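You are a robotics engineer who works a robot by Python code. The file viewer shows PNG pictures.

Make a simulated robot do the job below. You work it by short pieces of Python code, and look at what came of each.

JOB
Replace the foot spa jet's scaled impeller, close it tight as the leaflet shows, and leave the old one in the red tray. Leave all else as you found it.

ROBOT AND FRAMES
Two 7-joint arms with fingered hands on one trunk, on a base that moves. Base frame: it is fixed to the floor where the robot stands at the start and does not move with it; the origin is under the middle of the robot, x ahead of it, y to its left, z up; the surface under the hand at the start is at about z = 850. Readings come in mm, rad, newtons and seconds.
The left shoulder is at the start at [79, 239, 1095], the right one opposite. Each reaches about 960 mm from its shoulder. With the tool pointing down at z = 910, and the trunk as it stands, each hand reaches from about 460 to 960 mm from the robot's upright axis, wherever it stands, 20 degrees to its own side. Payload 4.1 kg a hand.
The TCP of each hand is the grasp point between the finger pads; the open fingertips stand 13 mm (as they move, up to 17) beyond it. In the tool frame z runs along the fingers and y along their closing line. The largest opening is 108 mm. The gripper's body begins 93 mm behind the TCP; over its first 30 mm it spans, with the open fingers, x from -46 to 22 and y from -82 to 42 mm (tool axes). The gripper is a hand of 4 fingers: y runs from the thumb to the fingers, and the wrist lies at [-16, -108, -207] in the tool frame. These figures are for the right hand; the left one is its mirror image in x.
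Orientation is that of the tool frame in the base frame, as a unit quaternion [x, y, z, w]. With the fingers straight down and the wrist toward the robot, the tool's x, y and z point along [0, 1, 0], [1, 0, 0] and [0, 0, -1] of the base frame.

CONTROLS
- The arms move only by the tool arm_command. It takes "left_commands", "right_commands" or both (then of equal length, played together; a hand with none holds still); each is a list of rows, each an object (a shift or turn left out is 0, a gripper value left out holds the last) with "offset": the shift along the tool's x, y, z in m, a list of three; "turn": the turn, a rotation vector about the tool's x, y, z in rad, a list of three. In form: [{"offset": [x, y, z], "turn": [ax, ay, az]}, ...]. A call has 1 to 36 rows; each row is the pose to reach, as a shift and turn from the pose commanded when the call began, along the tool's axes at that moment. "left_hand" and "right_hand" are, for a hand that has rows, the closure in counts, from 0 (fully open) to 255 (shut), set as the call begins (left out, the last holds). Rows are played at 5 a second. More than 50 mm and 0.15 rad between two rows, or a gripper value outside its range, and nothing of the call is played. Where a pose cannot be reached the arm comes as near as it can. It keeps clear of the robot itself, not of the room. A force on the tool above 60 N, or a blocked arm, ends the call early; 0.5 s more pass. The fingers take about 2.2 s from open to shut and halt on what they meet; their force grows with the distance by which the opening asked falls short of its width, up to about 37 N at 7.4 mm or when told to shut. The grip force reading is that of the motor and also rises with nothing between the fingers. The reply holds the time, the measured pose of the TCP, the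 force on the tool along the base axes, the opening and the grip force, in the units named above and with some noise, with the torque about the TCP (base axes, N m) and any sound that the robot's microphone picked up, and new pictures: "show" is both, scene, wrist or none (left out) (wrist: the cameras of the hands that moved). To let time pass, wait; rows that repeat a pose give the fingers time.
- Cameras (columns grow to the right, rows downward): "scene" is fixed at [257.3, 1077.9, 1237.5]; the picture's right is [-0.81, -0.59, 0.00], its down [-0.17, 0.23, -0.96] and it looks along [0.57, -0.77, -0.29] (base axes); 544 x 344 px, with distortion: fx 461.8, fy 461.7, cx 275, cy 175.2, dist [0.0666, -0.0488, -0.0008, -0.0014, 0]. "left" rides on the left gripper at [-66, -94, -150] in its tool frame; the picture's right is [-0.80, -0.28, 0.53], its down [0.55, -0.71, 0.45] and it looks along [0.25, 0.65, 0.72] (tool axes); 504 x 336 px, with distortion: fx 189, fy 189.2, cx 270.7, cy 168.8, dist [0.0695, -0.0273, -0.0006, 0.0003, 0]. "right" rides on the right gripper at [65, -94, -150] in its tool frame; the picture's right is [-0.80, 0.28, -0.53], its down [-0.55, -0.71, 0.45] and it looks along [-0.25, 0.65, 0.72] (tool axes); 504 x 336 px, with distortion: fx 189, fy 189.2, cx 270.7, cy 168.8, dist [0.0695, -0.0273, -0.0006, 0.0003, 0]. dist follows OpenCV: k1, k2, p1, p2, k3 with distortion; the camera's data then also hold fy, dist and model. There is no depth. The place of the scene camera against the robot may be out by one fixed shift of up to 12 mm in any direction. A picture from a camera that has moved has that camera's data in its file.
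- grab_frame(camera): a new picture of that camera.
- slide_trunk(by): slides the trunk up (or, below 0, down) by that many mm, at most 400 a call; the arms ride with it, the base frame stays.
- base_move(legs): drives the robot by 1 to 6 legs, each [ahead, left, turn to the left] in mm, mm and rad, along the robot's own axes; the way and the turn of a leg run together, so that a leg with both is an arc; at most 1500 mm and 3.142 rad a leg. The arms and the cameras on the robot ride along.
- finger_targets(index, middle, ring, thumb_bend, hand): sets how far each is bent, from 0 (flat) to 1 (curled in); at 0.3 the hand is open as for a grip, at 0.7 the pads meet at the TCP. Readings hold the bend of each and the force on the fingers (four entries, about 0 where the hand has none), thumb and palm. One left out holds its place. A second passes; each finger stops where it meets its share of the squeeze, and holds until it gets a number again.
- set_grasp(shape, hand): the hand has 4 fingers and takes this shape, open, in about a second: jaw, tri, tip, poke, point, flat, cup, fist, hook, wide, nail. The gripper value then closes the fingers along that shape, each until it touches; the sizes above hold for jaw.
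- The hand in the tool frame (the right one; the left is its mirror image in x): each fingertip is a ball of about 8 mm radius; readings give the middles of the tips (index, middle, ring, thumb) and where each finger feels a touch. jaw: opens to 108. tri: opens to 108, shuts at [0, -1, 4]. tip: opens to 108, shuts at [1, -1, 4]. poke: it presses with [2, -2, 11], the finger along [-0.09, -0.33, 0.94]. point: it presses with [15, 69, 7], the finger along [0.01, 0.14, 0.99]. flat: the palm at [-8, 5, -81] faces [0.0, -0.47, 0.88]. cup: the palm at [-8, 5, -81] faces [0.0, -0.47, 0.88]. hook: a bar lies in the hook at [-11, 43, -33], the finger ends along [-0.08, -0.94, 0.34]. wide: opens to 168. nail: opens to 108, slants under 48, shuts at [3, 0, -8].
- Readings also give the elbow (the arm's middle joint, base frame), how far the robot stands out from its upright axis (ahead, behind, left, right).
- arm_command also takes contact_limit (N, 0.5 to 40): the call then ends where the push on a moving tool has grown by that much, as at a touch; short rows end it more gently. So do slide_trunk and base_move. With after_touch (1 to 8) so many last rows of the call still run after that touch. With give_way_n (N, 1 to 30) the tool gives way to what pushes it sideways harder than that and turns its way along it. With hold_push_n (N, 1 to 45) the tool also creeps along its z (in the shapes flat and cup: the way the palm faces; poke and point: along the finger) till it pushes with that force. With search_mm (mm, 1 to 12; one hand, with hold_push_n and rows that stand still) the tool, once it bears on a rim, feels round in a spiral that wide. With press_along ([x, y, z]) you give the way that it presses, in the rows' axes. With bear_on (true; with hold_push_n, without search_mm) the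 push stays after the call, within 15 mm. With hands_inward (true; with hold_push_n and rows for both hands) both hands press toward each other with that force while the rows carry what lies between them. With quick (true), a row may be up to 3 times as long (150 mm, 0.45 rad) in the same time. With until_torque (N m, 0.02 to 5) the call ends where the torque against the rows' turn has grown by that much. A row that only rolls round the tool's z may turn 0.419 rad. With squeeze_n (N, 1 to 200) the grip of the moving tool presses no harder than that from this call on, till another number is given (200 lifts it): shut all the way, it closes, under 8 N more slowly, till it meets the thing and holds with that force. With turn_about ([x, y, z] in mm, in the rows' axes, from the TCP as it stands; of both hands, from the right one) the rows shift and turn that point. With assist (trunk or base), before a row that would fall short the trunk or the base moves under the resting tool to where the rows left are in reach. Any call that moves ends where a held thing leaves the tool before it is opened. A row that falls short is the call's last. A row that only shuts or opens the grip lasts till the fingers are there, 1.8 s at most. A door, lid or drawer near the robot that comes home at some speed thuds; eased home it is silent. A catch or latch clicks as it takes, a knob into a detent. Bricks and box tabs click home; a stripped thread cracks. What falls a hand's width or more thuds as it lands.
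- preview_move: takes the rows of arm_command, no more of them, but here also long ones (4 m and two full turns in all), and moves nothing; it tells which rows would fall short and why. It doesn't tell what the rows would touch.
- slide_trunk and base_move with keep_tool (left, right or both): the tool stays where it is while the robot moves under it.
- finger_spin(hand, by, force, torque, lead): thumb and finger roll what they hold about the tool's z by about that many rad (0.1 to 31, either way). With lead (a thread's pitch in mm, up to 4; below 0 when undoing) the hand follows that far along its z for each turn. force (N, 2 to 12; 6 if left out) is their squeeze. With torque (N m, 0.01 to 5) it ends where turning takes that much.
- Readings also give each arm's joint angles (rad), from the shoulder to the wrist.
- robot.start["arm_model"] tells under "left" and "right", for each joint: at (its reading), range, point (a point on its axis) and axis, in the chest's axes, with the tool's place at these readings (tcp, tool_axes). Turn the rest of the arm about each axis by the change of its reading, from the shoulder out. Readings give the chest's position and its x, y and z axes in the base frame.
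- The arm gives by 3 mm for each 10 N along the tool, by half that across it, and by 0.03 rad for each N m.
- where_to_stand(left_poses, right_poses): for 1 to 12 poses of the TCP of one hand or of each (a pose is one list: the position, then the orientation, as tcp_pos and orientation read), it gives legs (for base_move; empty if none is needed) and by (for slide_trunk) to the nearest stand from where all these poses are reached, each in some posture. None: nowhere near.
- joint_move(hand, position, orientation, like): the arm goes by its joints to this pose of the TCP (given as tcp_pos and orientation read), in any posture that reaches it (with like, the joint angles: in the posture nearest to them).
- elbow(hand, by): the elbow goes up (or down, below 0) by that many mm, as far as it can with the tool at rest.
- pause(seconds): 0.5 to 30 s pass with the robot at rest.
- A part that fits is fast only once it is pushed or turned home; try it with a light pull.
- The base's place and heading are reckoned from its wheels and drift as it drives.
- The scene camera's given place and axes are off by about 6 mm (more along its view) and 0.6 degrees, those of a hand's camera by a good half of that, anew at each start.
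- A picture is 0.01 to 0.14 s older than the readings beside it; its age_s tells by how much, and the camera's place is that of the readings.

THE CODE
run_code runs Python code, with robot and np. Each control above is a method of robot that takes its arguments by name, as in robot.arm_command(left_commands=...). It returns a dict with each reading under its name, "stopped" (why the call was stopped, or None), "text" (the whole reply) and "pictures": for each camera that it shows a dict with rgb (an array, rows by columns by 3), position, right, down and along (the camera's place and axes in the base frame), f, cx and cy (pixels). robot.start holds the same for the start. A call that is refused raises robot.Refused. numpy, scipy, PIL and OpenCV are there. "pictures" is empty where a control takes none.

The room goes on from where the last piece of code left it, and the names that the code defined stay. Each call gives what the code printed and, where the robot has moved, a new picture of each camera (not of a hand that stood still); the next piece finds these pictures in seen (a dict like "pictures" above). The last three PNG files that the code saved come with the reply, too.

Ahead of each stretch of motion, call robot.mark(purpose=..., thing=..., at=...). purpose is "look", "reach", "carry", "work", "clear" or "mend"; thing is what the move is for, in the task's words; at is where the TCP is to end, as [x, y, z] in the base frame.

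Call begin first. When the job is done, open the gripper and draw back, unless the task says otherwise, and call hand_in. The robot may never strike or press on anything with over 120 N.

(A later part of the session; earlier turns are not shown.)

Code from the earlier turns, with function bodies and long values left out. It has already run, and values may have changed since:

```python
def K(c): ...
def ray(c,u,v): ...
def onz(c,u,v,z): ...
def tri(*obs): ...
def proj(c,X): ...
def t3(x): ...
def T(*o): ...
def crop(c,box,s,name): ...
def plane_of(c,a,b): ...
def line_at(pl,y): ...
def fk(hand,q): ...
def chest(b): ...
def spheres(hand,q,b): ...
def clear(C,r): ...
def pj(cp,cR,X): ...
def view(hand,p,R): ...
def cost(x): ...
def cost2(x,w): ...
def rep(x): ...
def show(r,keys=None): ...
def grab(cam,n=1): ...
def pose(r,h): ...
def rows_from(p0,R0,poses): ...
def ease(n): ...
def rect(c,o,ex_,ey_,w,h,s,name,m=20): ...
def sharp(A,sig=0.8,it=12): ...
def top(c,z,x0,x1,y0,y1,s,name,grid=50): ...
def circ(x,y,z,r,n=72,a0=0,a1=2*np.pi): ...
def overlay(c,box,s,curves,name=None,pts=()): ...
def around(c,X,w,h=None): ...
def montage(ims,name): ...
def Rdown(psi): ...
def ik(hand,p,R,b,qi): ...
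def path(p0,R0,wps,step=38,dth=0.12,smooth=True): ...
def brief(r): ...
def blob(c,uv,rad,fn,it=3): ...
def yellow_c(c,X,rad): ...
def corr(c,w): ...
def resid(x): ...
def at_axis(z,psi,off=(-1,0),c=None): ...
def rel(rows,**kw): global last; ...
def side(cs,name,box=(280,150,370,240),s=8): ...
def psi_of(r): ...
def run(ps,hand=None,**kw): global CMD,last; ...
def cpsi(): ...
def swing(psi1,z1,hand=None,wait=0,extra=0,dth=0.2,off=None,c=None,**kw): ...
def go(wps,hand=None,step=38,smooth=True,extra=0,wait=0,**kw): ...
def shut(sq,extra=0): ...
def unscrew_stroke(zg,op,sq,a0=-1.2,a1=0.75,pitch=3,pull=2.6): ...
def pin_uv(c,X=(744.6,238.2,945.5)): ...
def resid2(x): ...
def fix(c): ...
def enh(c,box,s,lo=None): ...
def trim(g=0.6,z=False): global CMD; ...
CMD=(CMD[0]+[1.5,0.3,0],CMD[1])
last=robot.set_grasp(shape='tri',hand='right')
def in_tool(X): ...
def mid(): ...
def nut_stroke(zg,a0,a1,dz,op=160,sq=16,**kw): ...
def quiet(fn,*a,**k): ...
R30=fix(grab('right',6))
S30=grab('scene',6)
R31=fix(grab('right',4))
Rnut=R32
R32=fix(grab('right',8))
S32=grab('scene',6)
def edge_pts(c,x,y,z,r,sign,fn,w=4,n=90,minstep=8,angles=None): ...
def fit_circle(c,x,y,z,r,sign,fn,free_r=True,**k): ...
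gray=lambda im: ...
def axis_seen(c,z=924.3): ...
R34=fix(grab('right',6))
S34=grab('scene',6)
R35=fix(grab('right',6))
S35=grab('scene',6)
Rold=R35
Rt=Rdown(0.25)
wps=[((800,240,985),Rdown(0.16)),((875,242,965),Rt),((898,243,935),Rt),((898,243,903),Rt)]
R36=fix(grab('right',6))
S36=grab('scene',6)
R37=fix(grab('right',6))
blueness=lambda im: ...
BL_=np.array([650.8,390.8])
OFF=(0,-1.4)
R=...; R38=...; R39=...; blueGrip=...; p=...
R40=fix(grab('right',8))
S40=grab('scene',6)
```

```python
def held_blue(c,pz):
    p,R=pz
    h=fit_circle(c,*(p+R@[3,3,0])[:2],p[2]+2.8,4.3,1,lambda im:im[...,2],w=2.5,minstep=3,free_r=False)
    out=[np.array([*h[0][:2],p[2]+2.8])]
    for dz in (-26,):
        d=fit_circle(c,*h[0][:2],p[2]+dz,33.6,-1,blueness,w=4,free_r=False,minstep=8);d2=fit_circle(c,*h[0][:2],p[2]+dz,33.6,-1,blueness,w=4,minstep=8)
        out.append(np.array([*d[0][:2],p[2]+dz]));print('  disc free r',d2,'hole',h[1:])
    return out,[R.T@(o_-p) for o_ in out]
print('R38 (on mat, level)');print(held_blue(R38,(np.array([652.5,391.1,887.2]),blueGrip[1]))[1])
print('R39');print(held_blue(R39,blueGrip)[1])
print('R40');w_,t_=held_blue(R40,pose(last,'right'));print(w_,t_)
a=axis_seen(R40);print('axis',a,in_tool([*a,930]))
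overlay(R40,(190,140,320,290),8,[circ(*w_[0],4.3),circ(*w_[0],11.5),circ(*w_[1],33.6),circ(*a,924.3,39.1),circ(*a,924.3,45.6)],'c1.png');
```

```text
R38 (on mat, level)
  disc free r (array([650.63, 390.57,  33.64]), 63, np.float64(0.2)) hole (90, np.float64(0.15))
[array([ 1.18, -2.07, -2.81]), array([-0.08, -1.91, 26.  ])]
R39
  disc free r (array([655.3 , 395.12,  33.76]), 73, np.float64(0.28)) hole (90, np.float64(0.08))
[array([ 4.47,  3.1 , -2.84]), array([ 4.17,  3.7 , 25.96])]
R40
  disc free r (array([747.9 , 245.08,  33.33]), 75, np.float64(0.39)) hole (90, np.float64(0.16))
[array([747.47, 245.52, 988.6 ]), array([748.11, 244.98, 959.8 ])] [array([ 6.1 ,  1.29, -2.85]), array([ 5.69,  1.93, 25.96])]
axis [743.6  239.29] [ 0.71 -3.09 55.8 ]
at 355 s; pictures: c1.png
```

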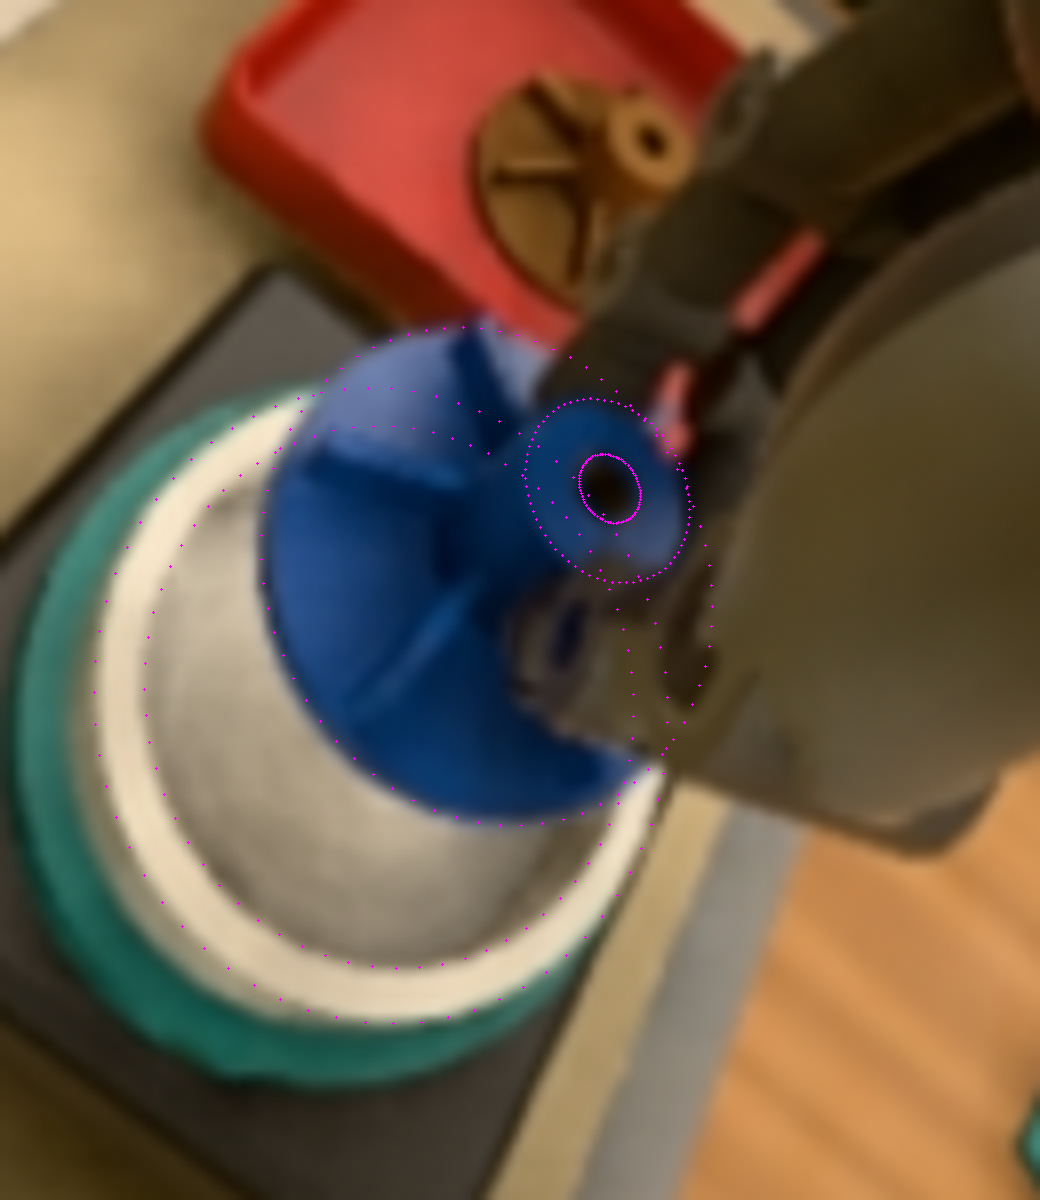

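```python
OFFb=(5.4,2.1);AX=np.array([744.0,238.7])
print(trim(0.5))
robot.mark(purpose='carry',thing='new impeller',at=[742,233,931])
go([at_axis(975,0.1,OFFb)],step=5,extra=1,contact_limit=2)
R41=fix(grab('right',8));S41=grab('scene',10)
w_,t_=held_blue(R41,pose(last,'right'));print(w_,t_)
a=axis_seen(R41);print('axis',a,in_tool([*a,930]),'err',pose(last,'right')[0]-CMD[0])
side([S41],'m1.png',box=(300,155,350,210),s=18)
```

```text
[1.21 0.46 0.  ]
t 356.5 stop None | tcp [742.3 231.8 975.8] psi 0.102 z [0.0, -0.008, -1.0] | F [-0.4, -0.1, -0.2] T [0.0, -0.02, 0.01] open 10.0 grip 14.2 ff [10.2, 5.8, 0.0, 0.0, 11.5, 0.1] tips [10.2, 17.9, 4.8] [0.9, -13.1, 2.8]
   >> right_touch: [[8.0, 12.8, 4.2], [-4.2, 5.9, 4.8], -, [1.4, -7.1, 2.8]]
   >> right joints allow a turn about the tool's z of: [5.236, -0.698]
  disc free r (array([744.03, 237.66,  33.13]), 76, np.float64(0.3)) hole (90, np.float64(0.12))
[array([743.99, 238.14, 978.6 ]), array([744.52, 237.25, 949.8 ])] [array([ 6.11,  2.32, -2.85]), array([ 5.42,  2.77, 25.95])]
axis [743.65 238.5 ] [ 6.92  2.05 45.74] err [-0.15 -1.32  0.8 ]
at 357 s; pictures: scene, right, m1.png
```

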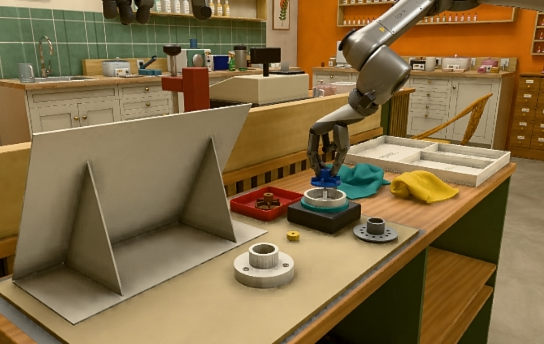

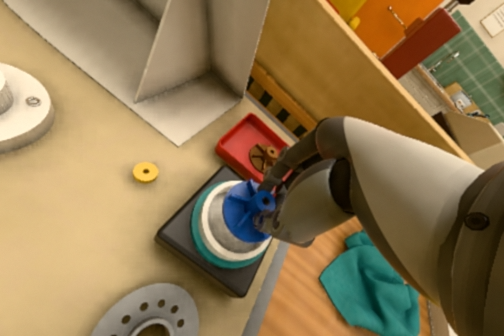

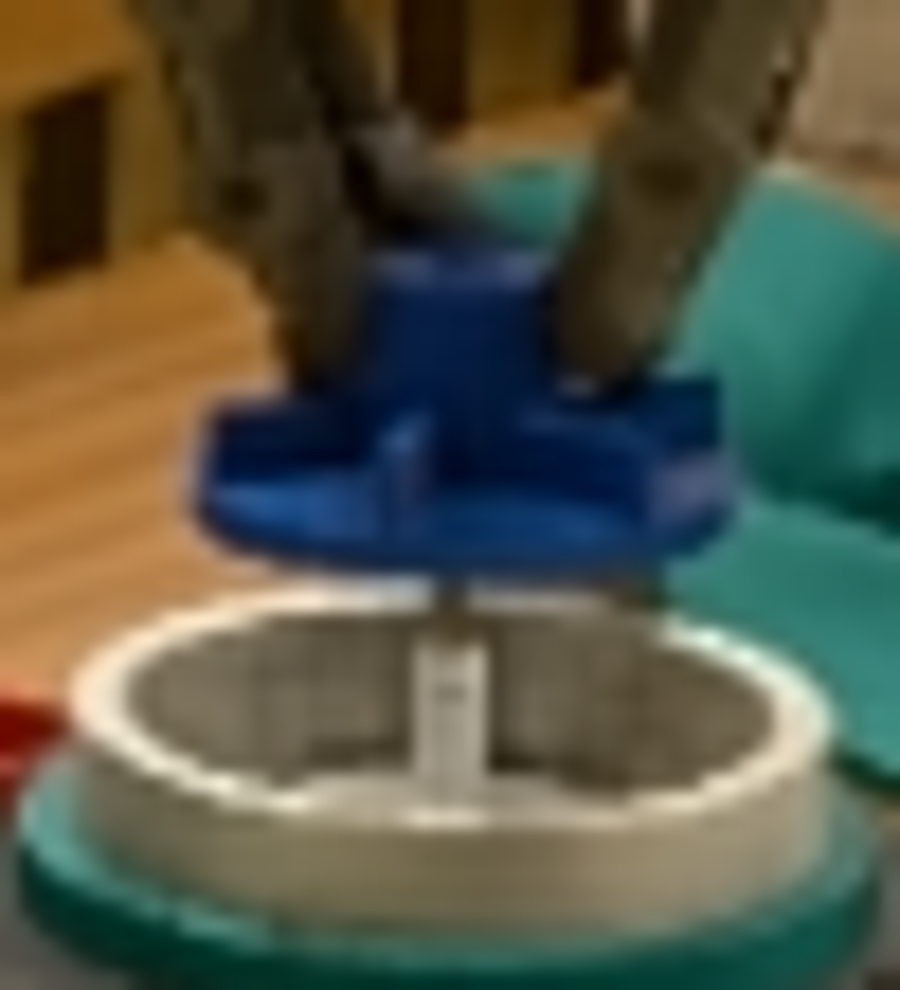

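```python
p,R=CMD;p=p+[0.2,1.0,0]
run([(p-[0,0,d],R) for d in (1,3,5,7,9,12,15,18,21,24)],contact_limit=3)
R42=fix(grab('right',8));S42=grab('scene',10)
w_,t_=held_blue(R42,pose(last,'right'));print(w_,t_)
a=axis_seen(R42);print('axis',a,in_tool([*a,930]),'err',pose(last,'right')[0]-CMD[0])
side([S42],'m1.png',box=(300,155,350,210),s=18)
```

```text
t 359.0 stop stopped in row 10 (right hand): the force on the tool changed by as much as was asked; the commanded pose now lies on the row's line, as far along as the tool got | tcp [743.  233.  958.9] psi 0.102 z [0.0, -0.008, -1.0] | F [1.4, 0.1, 0.6] T [0.02, -0.04, 0.0] open 11.9 grip 13.9 ff [10.2, 5.1, 0.0, 0.1, 10.2, 0.1] tips [10.5, 17.0, 4.8] [0.9, -13.1, 2.8]
   >> right_touch: [[7.9, 12.6, 5.1], [-4.0, 5.8, 2.8], -, [1.9, -7.9, 2.3]]
   >> right joints allow a turn about the tool's z of: [5.236, -0.698]
   >> stopped in row 10 (right hand): the force on the tool changed by as much as was asked; the commanded pose now lies on the row's line, as far along as the tool got
   resync [742.79 232.99 958.72]
  disc free r (array([743.96, 238.6 ,  33.59]), 74, np.float64(0.29)) hole (90, np.float64(0.14))
[array([743.41, 239.03, 961.7 ]), array([743.95, 238.6 , 932.9 ])] [array([ 5.93,  1.02, -2.85]), array([ 5.69,  1.52, 25.95])]
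axis [743.61 238.75] [ 5.9   1.2  28.85] err [0.21 0.01 0.18]
at 359 s; pictures: scene, right, m1.png
```

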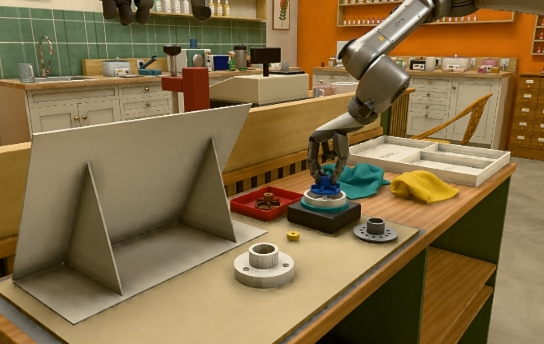

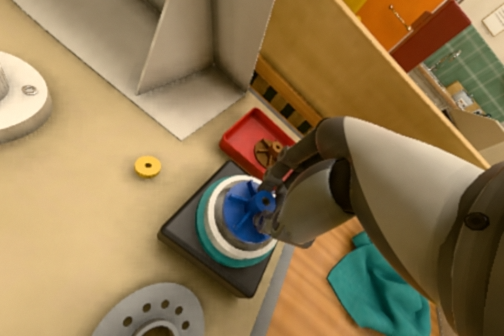

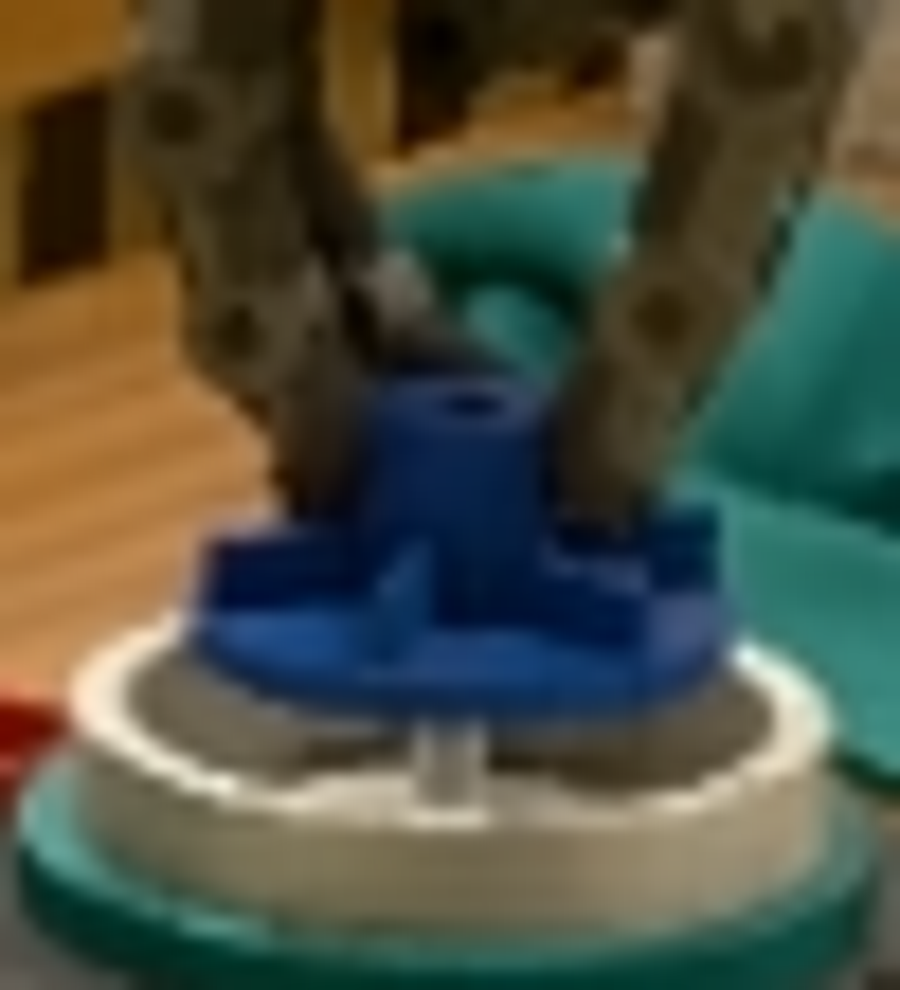

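```python
robot.mark(purpose='work',thing='new impeller',at=[743,233,931])
run([CMD]*12,hold_push_n=4,give_way_n=1.5)
R43=fix(grab('right',8));S43=grab('scene',10)
w_,t_=held_blue(R43,pose(last,'right'));print(w_,t_)
a=axis_seen(R43);print('axis',a,in_tool([*a,930]))
side([S43],'m1.png',box=(300,155,350,210),s=18)
overlay(R30,(130,250,185,305),14,[],'c1.png');
```

```text
t 361.9 stop None | tcp [741.9 233.3 944.3] psi 0.102 z [-0.001, -0.004, -1.0] | F [1.2, 0.9, -0.6] T [0.02, -0.03, 0.01] open 11.4 grip 13.8 ff [10.0, 3.7, 0.0, 0.0, 11.1, 0.1] tips [9.9, 19.4, 4.6] [1.0, -10.7, 2.5]
   >> right_touch: [[8.0, 15.3, 4.5], [-4.7, 4.7, 3.5], -, [1.7, -6.4, 2.9]]
   >> right joints allow a turn about the tool's z of: [5.236, -0.698]
   resync [741.81 233.26 944.39]
   meanF [0.59, 0.27, -0.3]
  disc free r (array([744.78, 237.92,  33.52]), 73, np.float64(0.24)) hole (90, np.float64(0.11))
[array([744.52, 239.52, 947.1 ]), array([744.8 , 237.85, 918.3 ])] [array([ 5.91,  3.24, -2.83]), array([ 4.34,  3.39, 25.98])]
axis [743.46 239.01] [ 5.59  2.15 14.27]
at 362 s; pictures: scene, right, m1.png, c1.png
```

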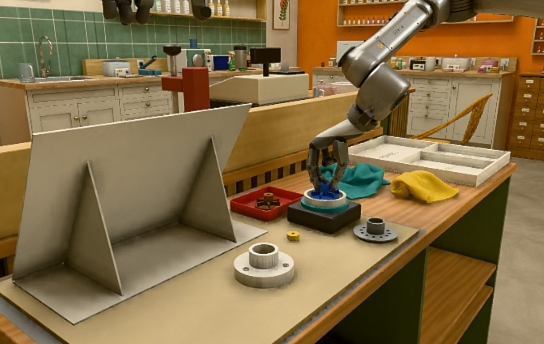

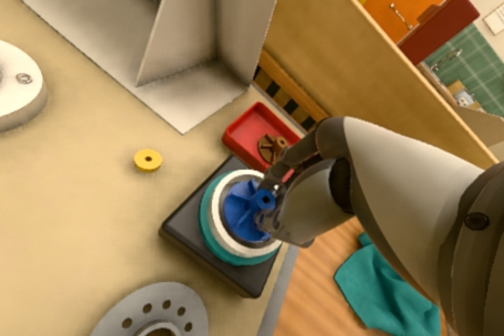

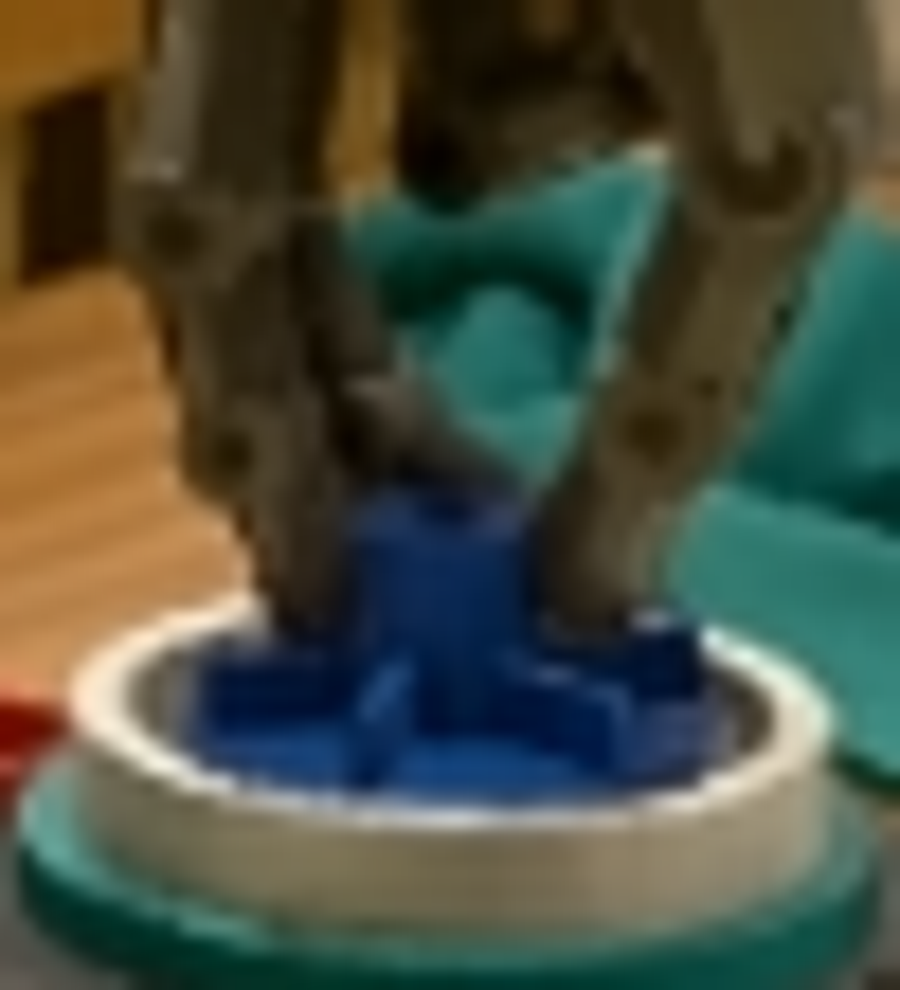

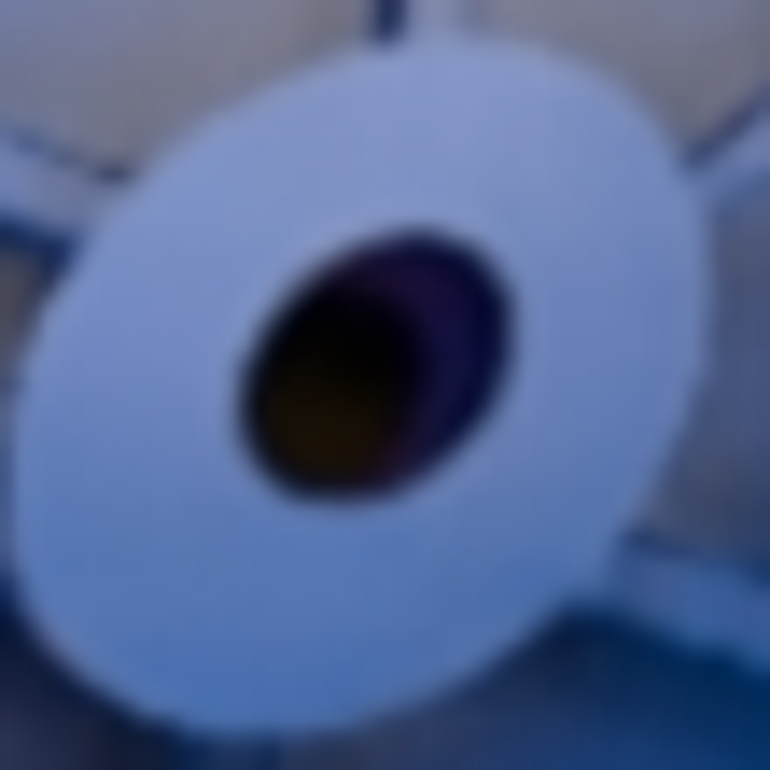

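```python
run([CMD]*16,hold_push_n=4,give_way_n=1.5)
R44=fix(grab('right',8));S44=grab('scene',10)
a=axis_seen(R44);print('axis',a,in_tool([*a,930]))
side([S34,S44],'m1.png',box=(300,160,350,210),s=15)
montage([overlay(c,(215,160,305,260),8,[]) for c in (R34,R44)],'c1.png')
```

```text
t 365.6 stop None | tcp [742.9 232.4 929.8] psi 0.100 z [0.003, -0.003, -1.0] | F [-0.8, -1.1, 3.6] T [0.1, -0.1, -0.02] open 10.7 grip 14.0 ff [13.0, 3.8, 0.0, 0.0, 11.6, 0.0] tips [9.9, 19.4, 4.6] [0.7, -11.9, 2.5]
   >> right_touch: [[10.3, 16.2, 8.6], [-5.2, 5.5, 2.3], -, [1.6, -5.4, 3.5]]
   >> right joints allow a turn about the tool's z of: [5.236, -0.698]
   resync [742.86 232.41 929.56]
   meanF [0.3, -0.1, 0.79]
axis [742.32 239.6 ] [ 7.23  0.15 -0.22]
at 366 s; pictures: scene, right, m1.png, c1.png
```

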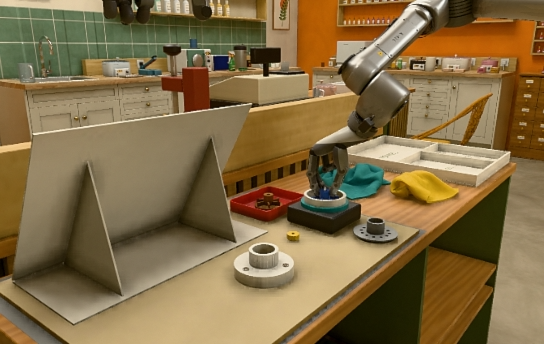

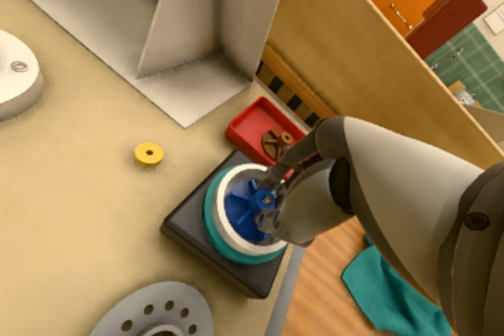

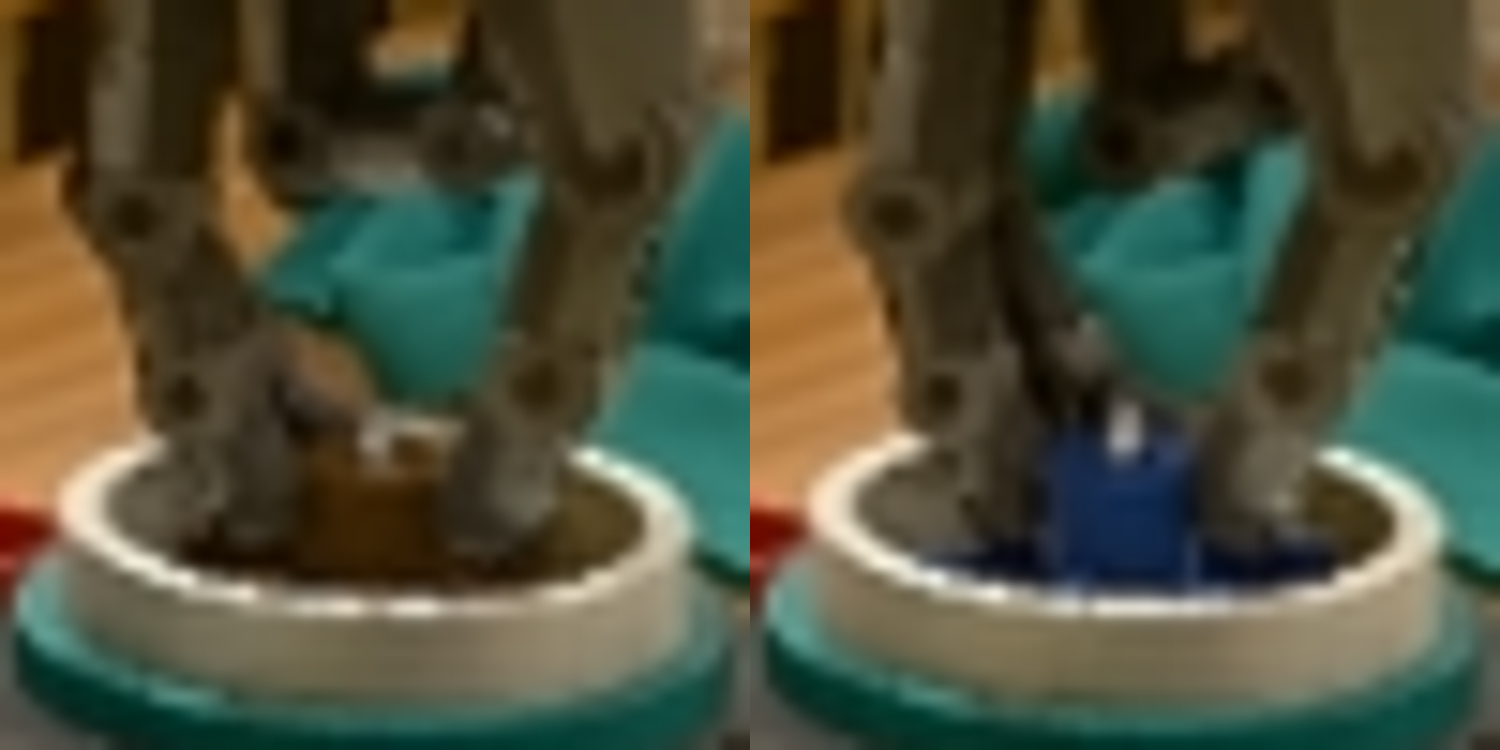

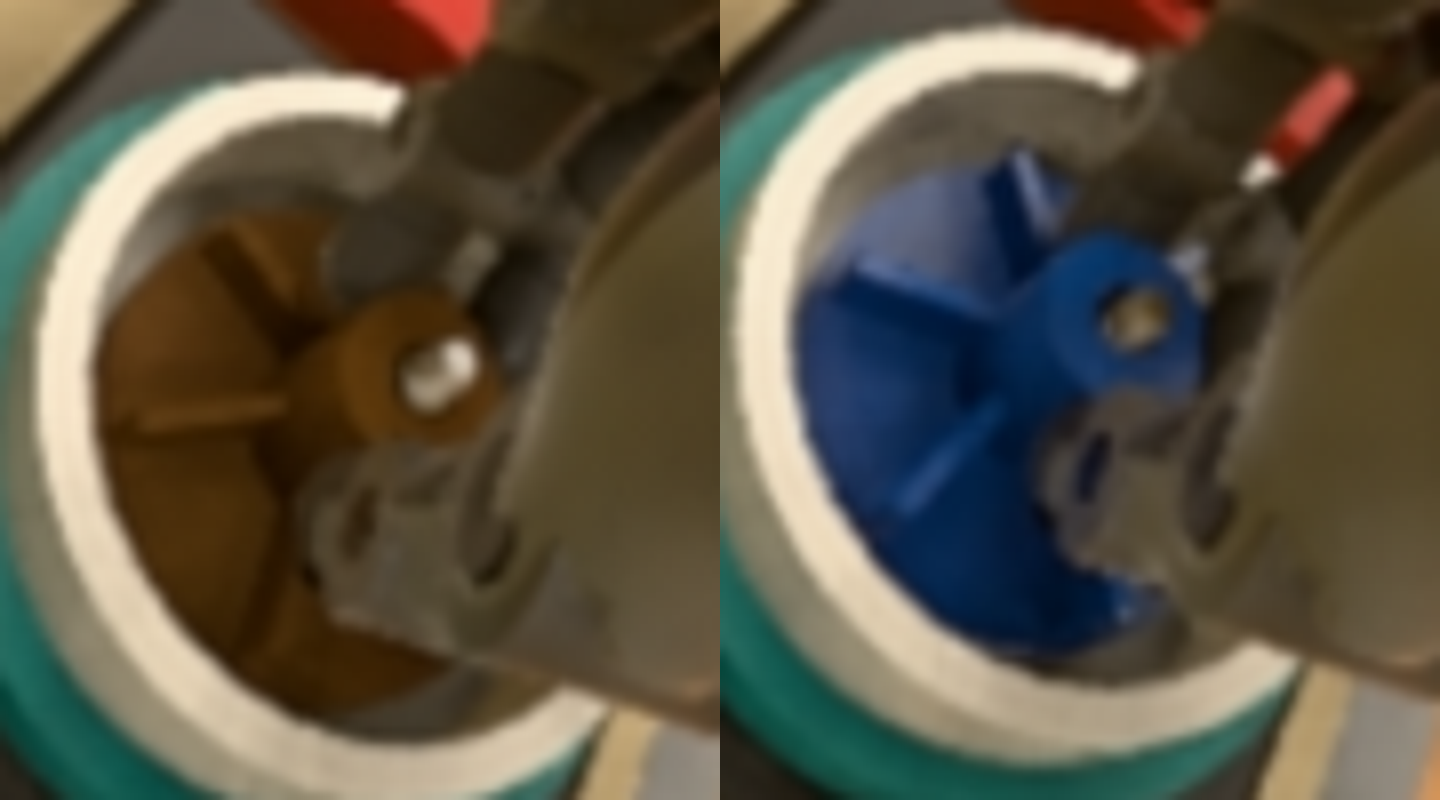

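```python
robot.mark(purpose='clear',thing='new impeller',at=[743,233,962])
run([CMD],178)
p,R=CMD
run([(p+[0,0,d],R) for d in (5,14,25,34)])
R45=fix(grab('right',8));S45=grab('scene',10)
side([S32,S45],'m1.png',box=(300,160,350,210),s=15)
montage([overlay(c,(215,170,305,280),8,[]) for c in (R32,R45)],'c1.png')
yel=lambda im:im[...,0]*0.5+im[...,1]*0.5-im[...,2]
for c in (R31,Rnut,R32,R35,R44,R45): print(fit_circle(c,746,358,870.3,2.3,1,lambda im:im[...,0]+im[...,1],w=2.2,minstep=3))
```

```text
t 367.3 stop None | tcp [742.5 233.2 928.3] psi 0.100 z [0.002, -0.007, -1.0] | F [0.4, -0.4, 0.0] T [-0.01, 0.0, -0.02] open 34.4 grip 0.1 ff [0.1, 0.0, 0.0, 0.0, 0.0, 0.1] tips [8.6, 24.1, 4.2] [-0.4, -24.2, 2.6]
   >> right joints allow a turn about the tool's z of: [5.236, -0.698]
   meanF [-0.15, -0.4, 0.71]
t 368.5 stop None | tcp [741.2 231.4 963.4] psi 0.102 z [0.0, -0.006, -1.0] | F [-0.8, -0.3, -0.4] T [0.02, 0.01, -0.01] open 34.2 grip 0.0 ff [0.1, 0.1, 0.0, 0.1, 0.0, 0.1] tips [8.6, 24.1, 4.2] [-1.4, -23.9, 2.5]
   >> right joints allow a turn about the tool's z of: [5.236, -0.698]
(array([746.08, 358.82,   3.01]), 90, np.float64(0.07))
(array([746.92, 359.7 ,   2.88]), 90, np.float64(0.07))
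(array([744.82, 361.33,   2.79]), 90, np.float64(0.08))
(array([744.09, 360.33,   2.71]), 90, np.float64(0.1))
(array([744.17, 361.18,   2.78]), 90, np.float64(0.07))
(array([745.17, 360.88,   2.74]), 90, np.float64(0.09))
at 369 s; pictures: scene, right, m1.png, c1.png
```

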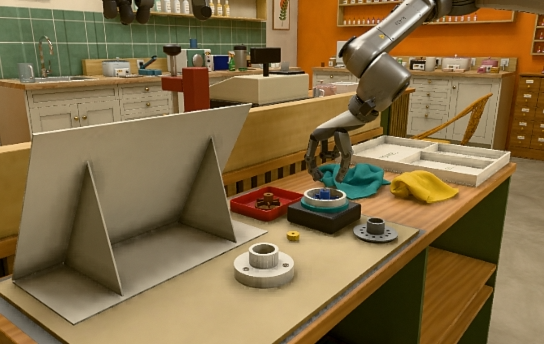

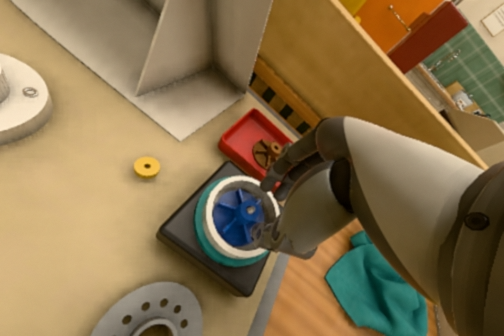

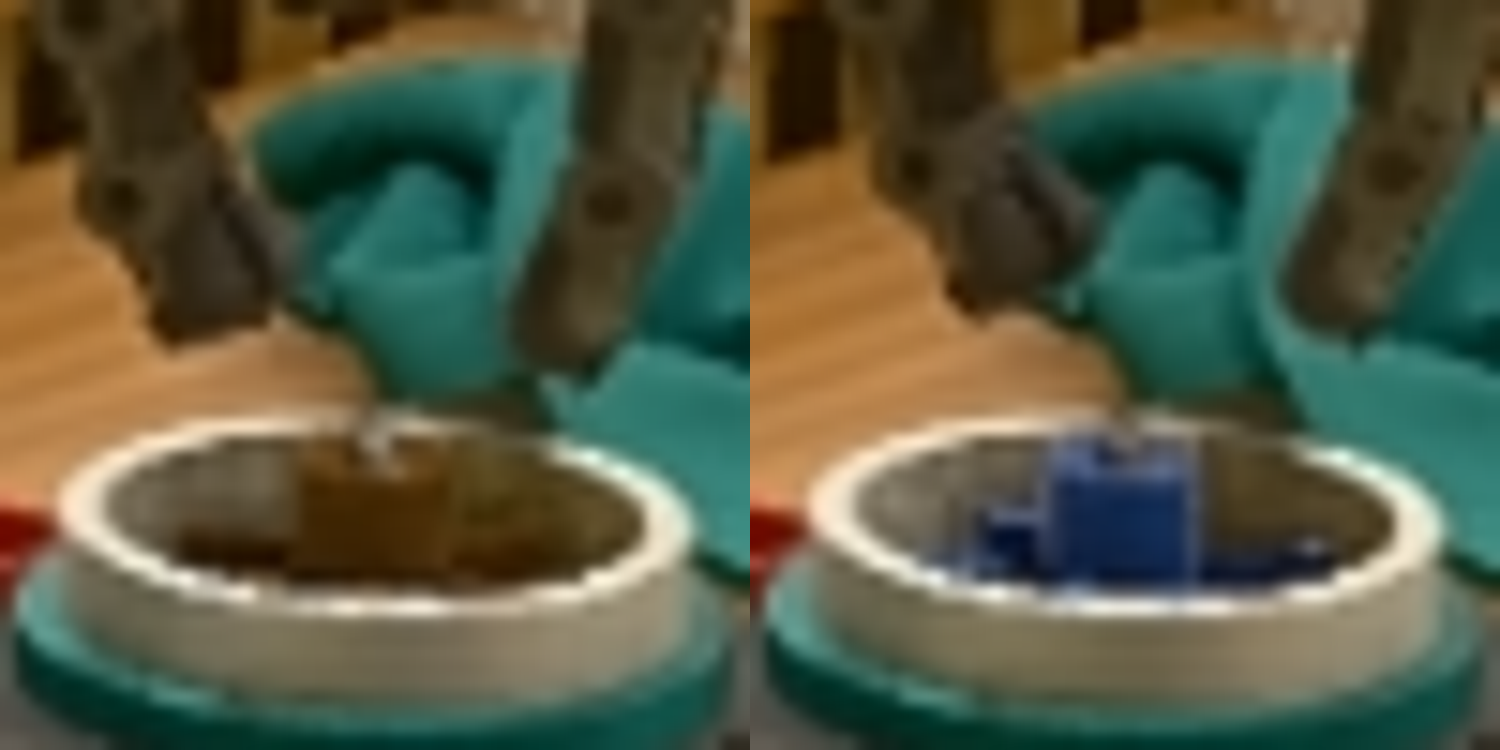

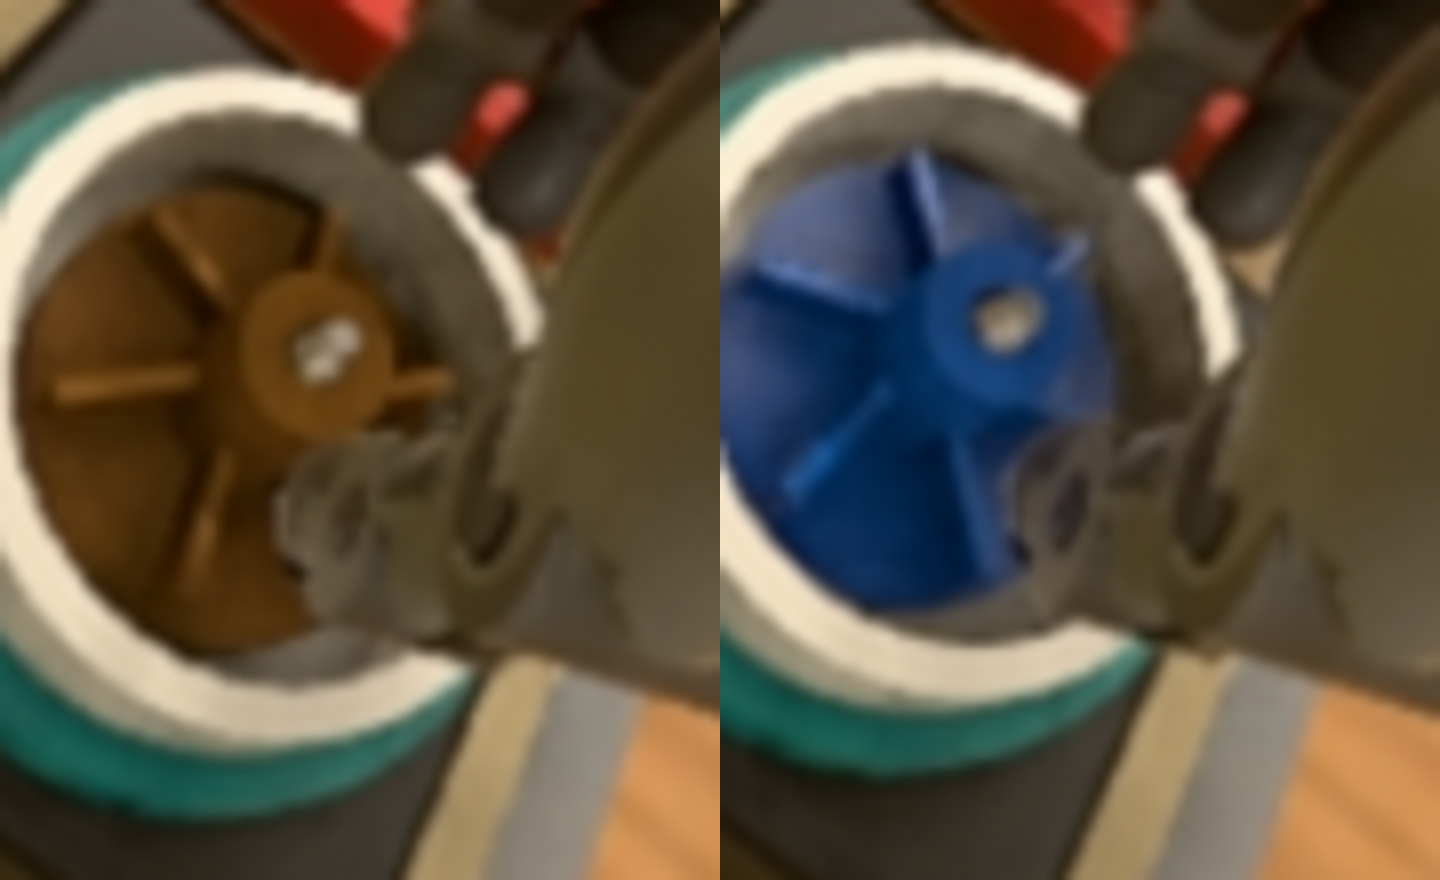

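```python
def z_on_axis(c,r,z0,sign,fn,**k):
    a=axis_seen(c);z=z0
    for it in range(3):
        f=fit_circle(c,*a,z,r,sign,fn,free_r=False,**k);v=(a-c['position'][:2])/(c['position'][2]-z)
        d=f[0][:2]-a;z+= (d@v)/(v@v)
    return round(z,1),d.round(2),f[1:]
brown=lambda im:im[...,0]-im[...,2]
sat=lambda im:(im[...,0]-im[...,2])/(im.sum(2)+20)*200
print('old disc',z_on_axis(R32,33.6,905,-1,sat,w=3,minstep=3))
print('new disc',z_on_axis(R45,33.6,905,1,sat,w=3,minstep=3))
a0=axis_seen(R32);a1=axis_seen(R45)
montage([overlay(c,around(c,[*a,925],60),13,[circ(*a,933.5,11.5),circ(*a,933.5,4.3),circ(*a,905,33.6)],pts=[[*a,941]]) for c,a in ((R32,a0),(R45,a1))],'c1.png')
```

```text
old disc (np.float64(910.2), array([-0.04,  0.14]), (77, np.float64(0.74)))
new disc (np.float64(910.9), array([ 0.34, -0.23]), (84, np.float64(0.88)))
at 369 s; pictures: c1.png
```

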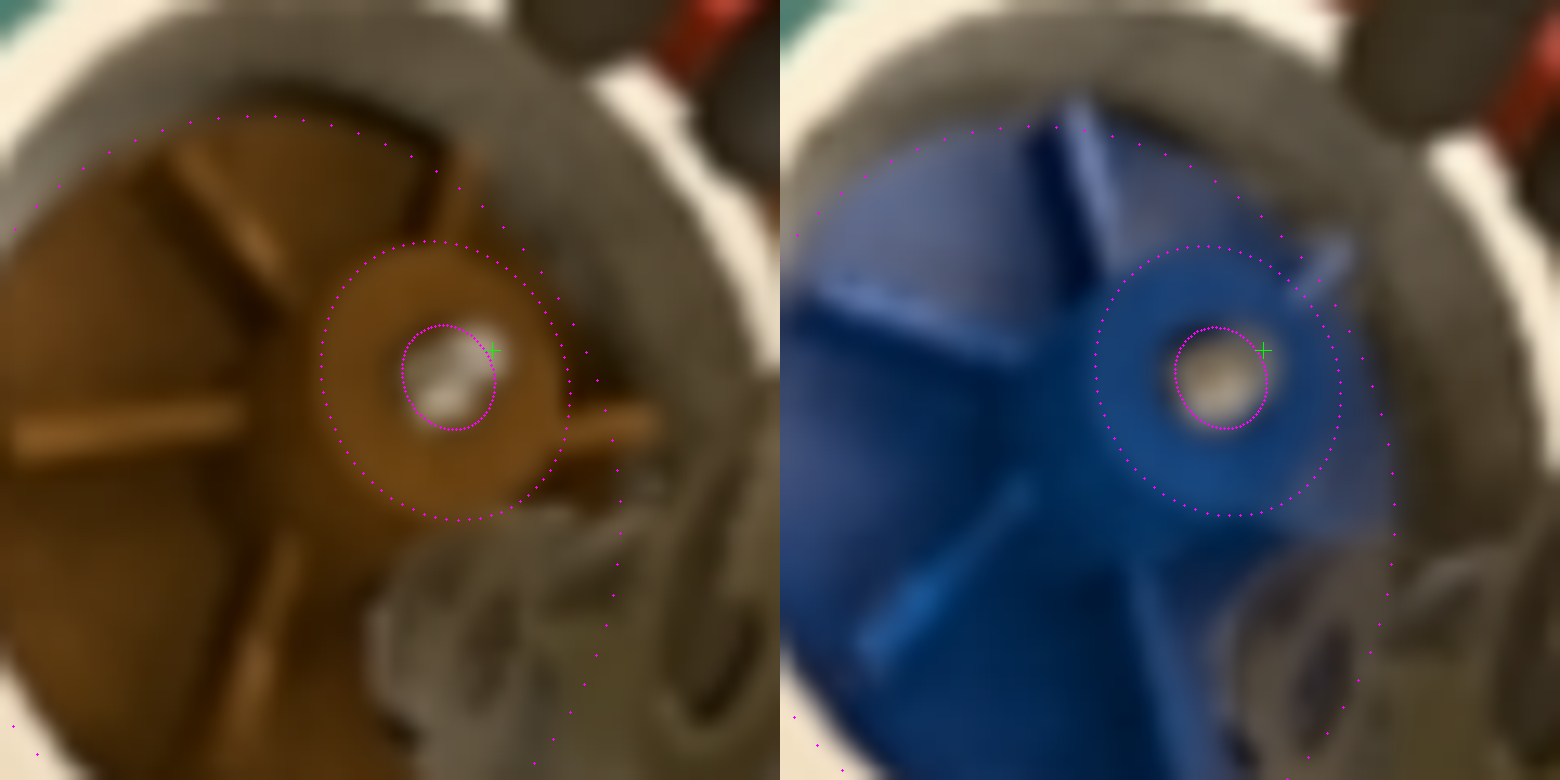

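```python
NUT=np.array([746.3,359.3]);OFF=(0,-1.4);print(trim(0.4))
robot.mark(purpose='reach',thing="impeller's nut",at=[747,360,872])
go([((744,290,965),Rdown(0.18)),((747,345,940),Rdown(0.25)),at_axis(905,0.25,OFF,NUT),at_axis(884,0.25,OFF,NUT)],hand=170,step=30,extra=1)
R46=fix(grab('right',6))
def nut_seen(c,xy,z):
    f=fit_circle(c,*xy,z,2.8,1,lambda im:im[...,0]+im[...,1],w=2.6,minstep=3,free_r=False);return f[0][:2]
n_=nut_seen(R46,NUT,870.3);print(n_,in_tool([*n_,870.3]),'err',pose(last,'right')[0]-CMD[0])
overlay(R46,(215,160,305,270),7,[circ(*n_,870.3,13)],'c1.png');
```

```text
[-1.65 -1.01  0.  ]
t 370.5 stop None | tcp [746.4 360.2 883.2] psi 0.255 z [-0.004, -0.005, -1.0] | F [0.4, 0.6, 0.0] T [0.0, 0.01, 0.02] open 36.8 grip 0.0 ff [0.1, 0.1, 0.0, 0.1, 0.0, 0.0] tips [8.7, 26.5, 3.7] [-2.3, -25.7, 2.7]
   >> right joints allow a turn about the tool's z of: [1.571, -0.524]
[743.53 359.63] [ 0.22 -2.86 12.91] err [-1.26  0.55 -0.8 ]
at 371 s; pictures: scene, right, c1.png
```

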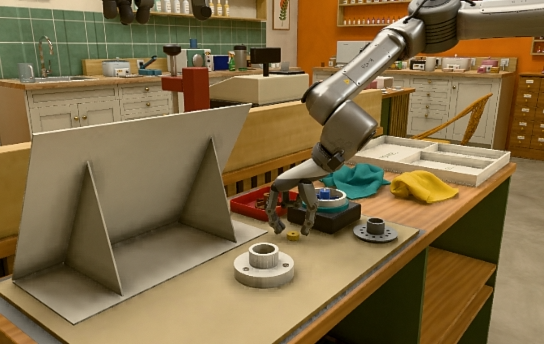

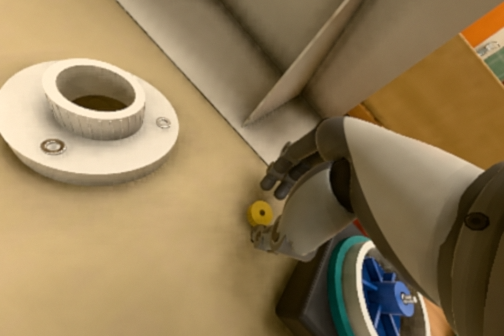

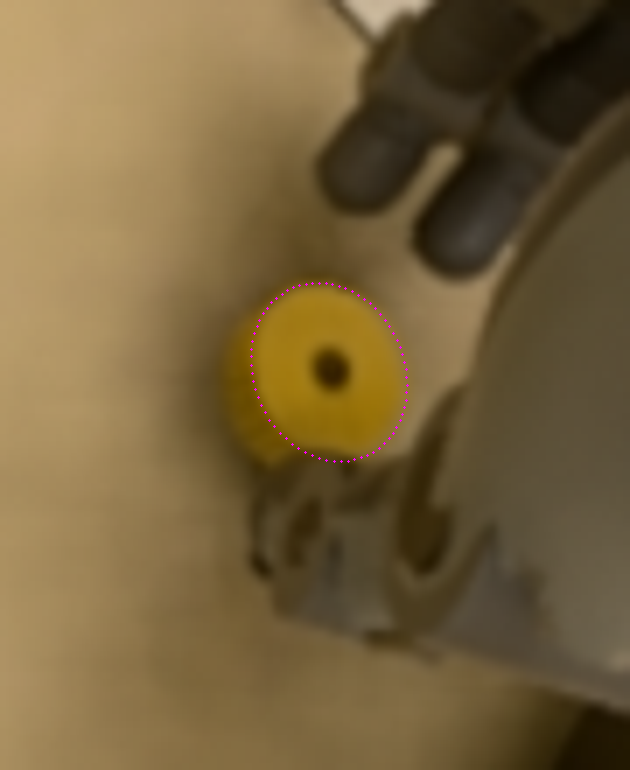

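```python
p,R=CMD;p=p+R@[0.2,-1.2,0]
run([(p-[0,0,d],R) for d in (3,6,8,10,11.5,11.5)],contact_limit=1.5)
R47=fix(grab('right',4));n_=nut_seen(R47,NUT,870.3);print(n_,in_tool([*n_,870.3]))
shut(14,extra=1);print(last['right_fingertips']);nutGrip2=pose(last,'right')
R48=fix(grab('right',6));S48=grab('scene',6);n_=nut_seen(R48,n_,870.3);print(n_,in_tool([*n_,870.3]))
montage([overlay(c,(225,170,305,250),8,[]) for c in (R30,R48)],'c1.png');side([S30,S48],'m1.png',box=(270,210,320,250),s=14)
```

```text
t 372.2 stop stopped in row 6 (right hand): the force on the tool changed by as much as was asked; the commanded pose now lies on the row's line, as far along as the tool got | tcp [745.1 359.3 872.6] psi 0.255 z [-0.001, -0.004, -1.0] | F [-0.6, 0.0, 0.8] T [-0.01, -0.03, 0.02] open 37.2 grip 0.1 ff [0.3, 0.2, 0.0, 0.0, 0.1, 0.0] tips [8.7, 26.5, 3.7] [-2.3, -25.7, 2.7]
   >> right joints allow a turn about the tool's z of: [1.571, -0.524]
   >> stopped in row 6 (right hand): the force on the tool changed by as much as was asked; the commanded pose now lies on the row's line, as far along as the tool got
   resync [745.19 359.3  872.36]
[744.66 359.66] [ 0.46 -0.33  2.3 ]
t 374.1 stop None | tcp [745.1 359.5 872.8] psi 0.255 z [-0.002, -0.003, -1.0] | F [0.3, 0.1, 0.8] T [0.03, 0.0, 0.0] open 15.7 grip 9.8 ff [6.5, 4.7, 0.0, 0.1, 9.8, 0.1] tips [9.5, 15.5, 3.8] [-0.5, -18.0, 2.7]
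   >> right_touch: [[8.0, 11.2, 6.5], [-7.3, 9.1, 4.0], -, [1.5, -11.7, 2.4]]
   >> right joints allow a turn about the tool's z of: [1.571, -0.524]
   meanF [0.08, -0.16, 0.89]
   pinch mid tool, world [-0.35 -1.88  3.3 ] [743.37 358.68 869.51]
[[9.5, 15.5, 3.8], [-9.9, 13.0, 4.0], [-26.7, -6.8, -67.4], [-0.5, -18.0, 2.7]]
[746.25 360.76] [0.93 1.44 2.49]
at 374 s; pictures: scene, right, c1.png, m1.png
```

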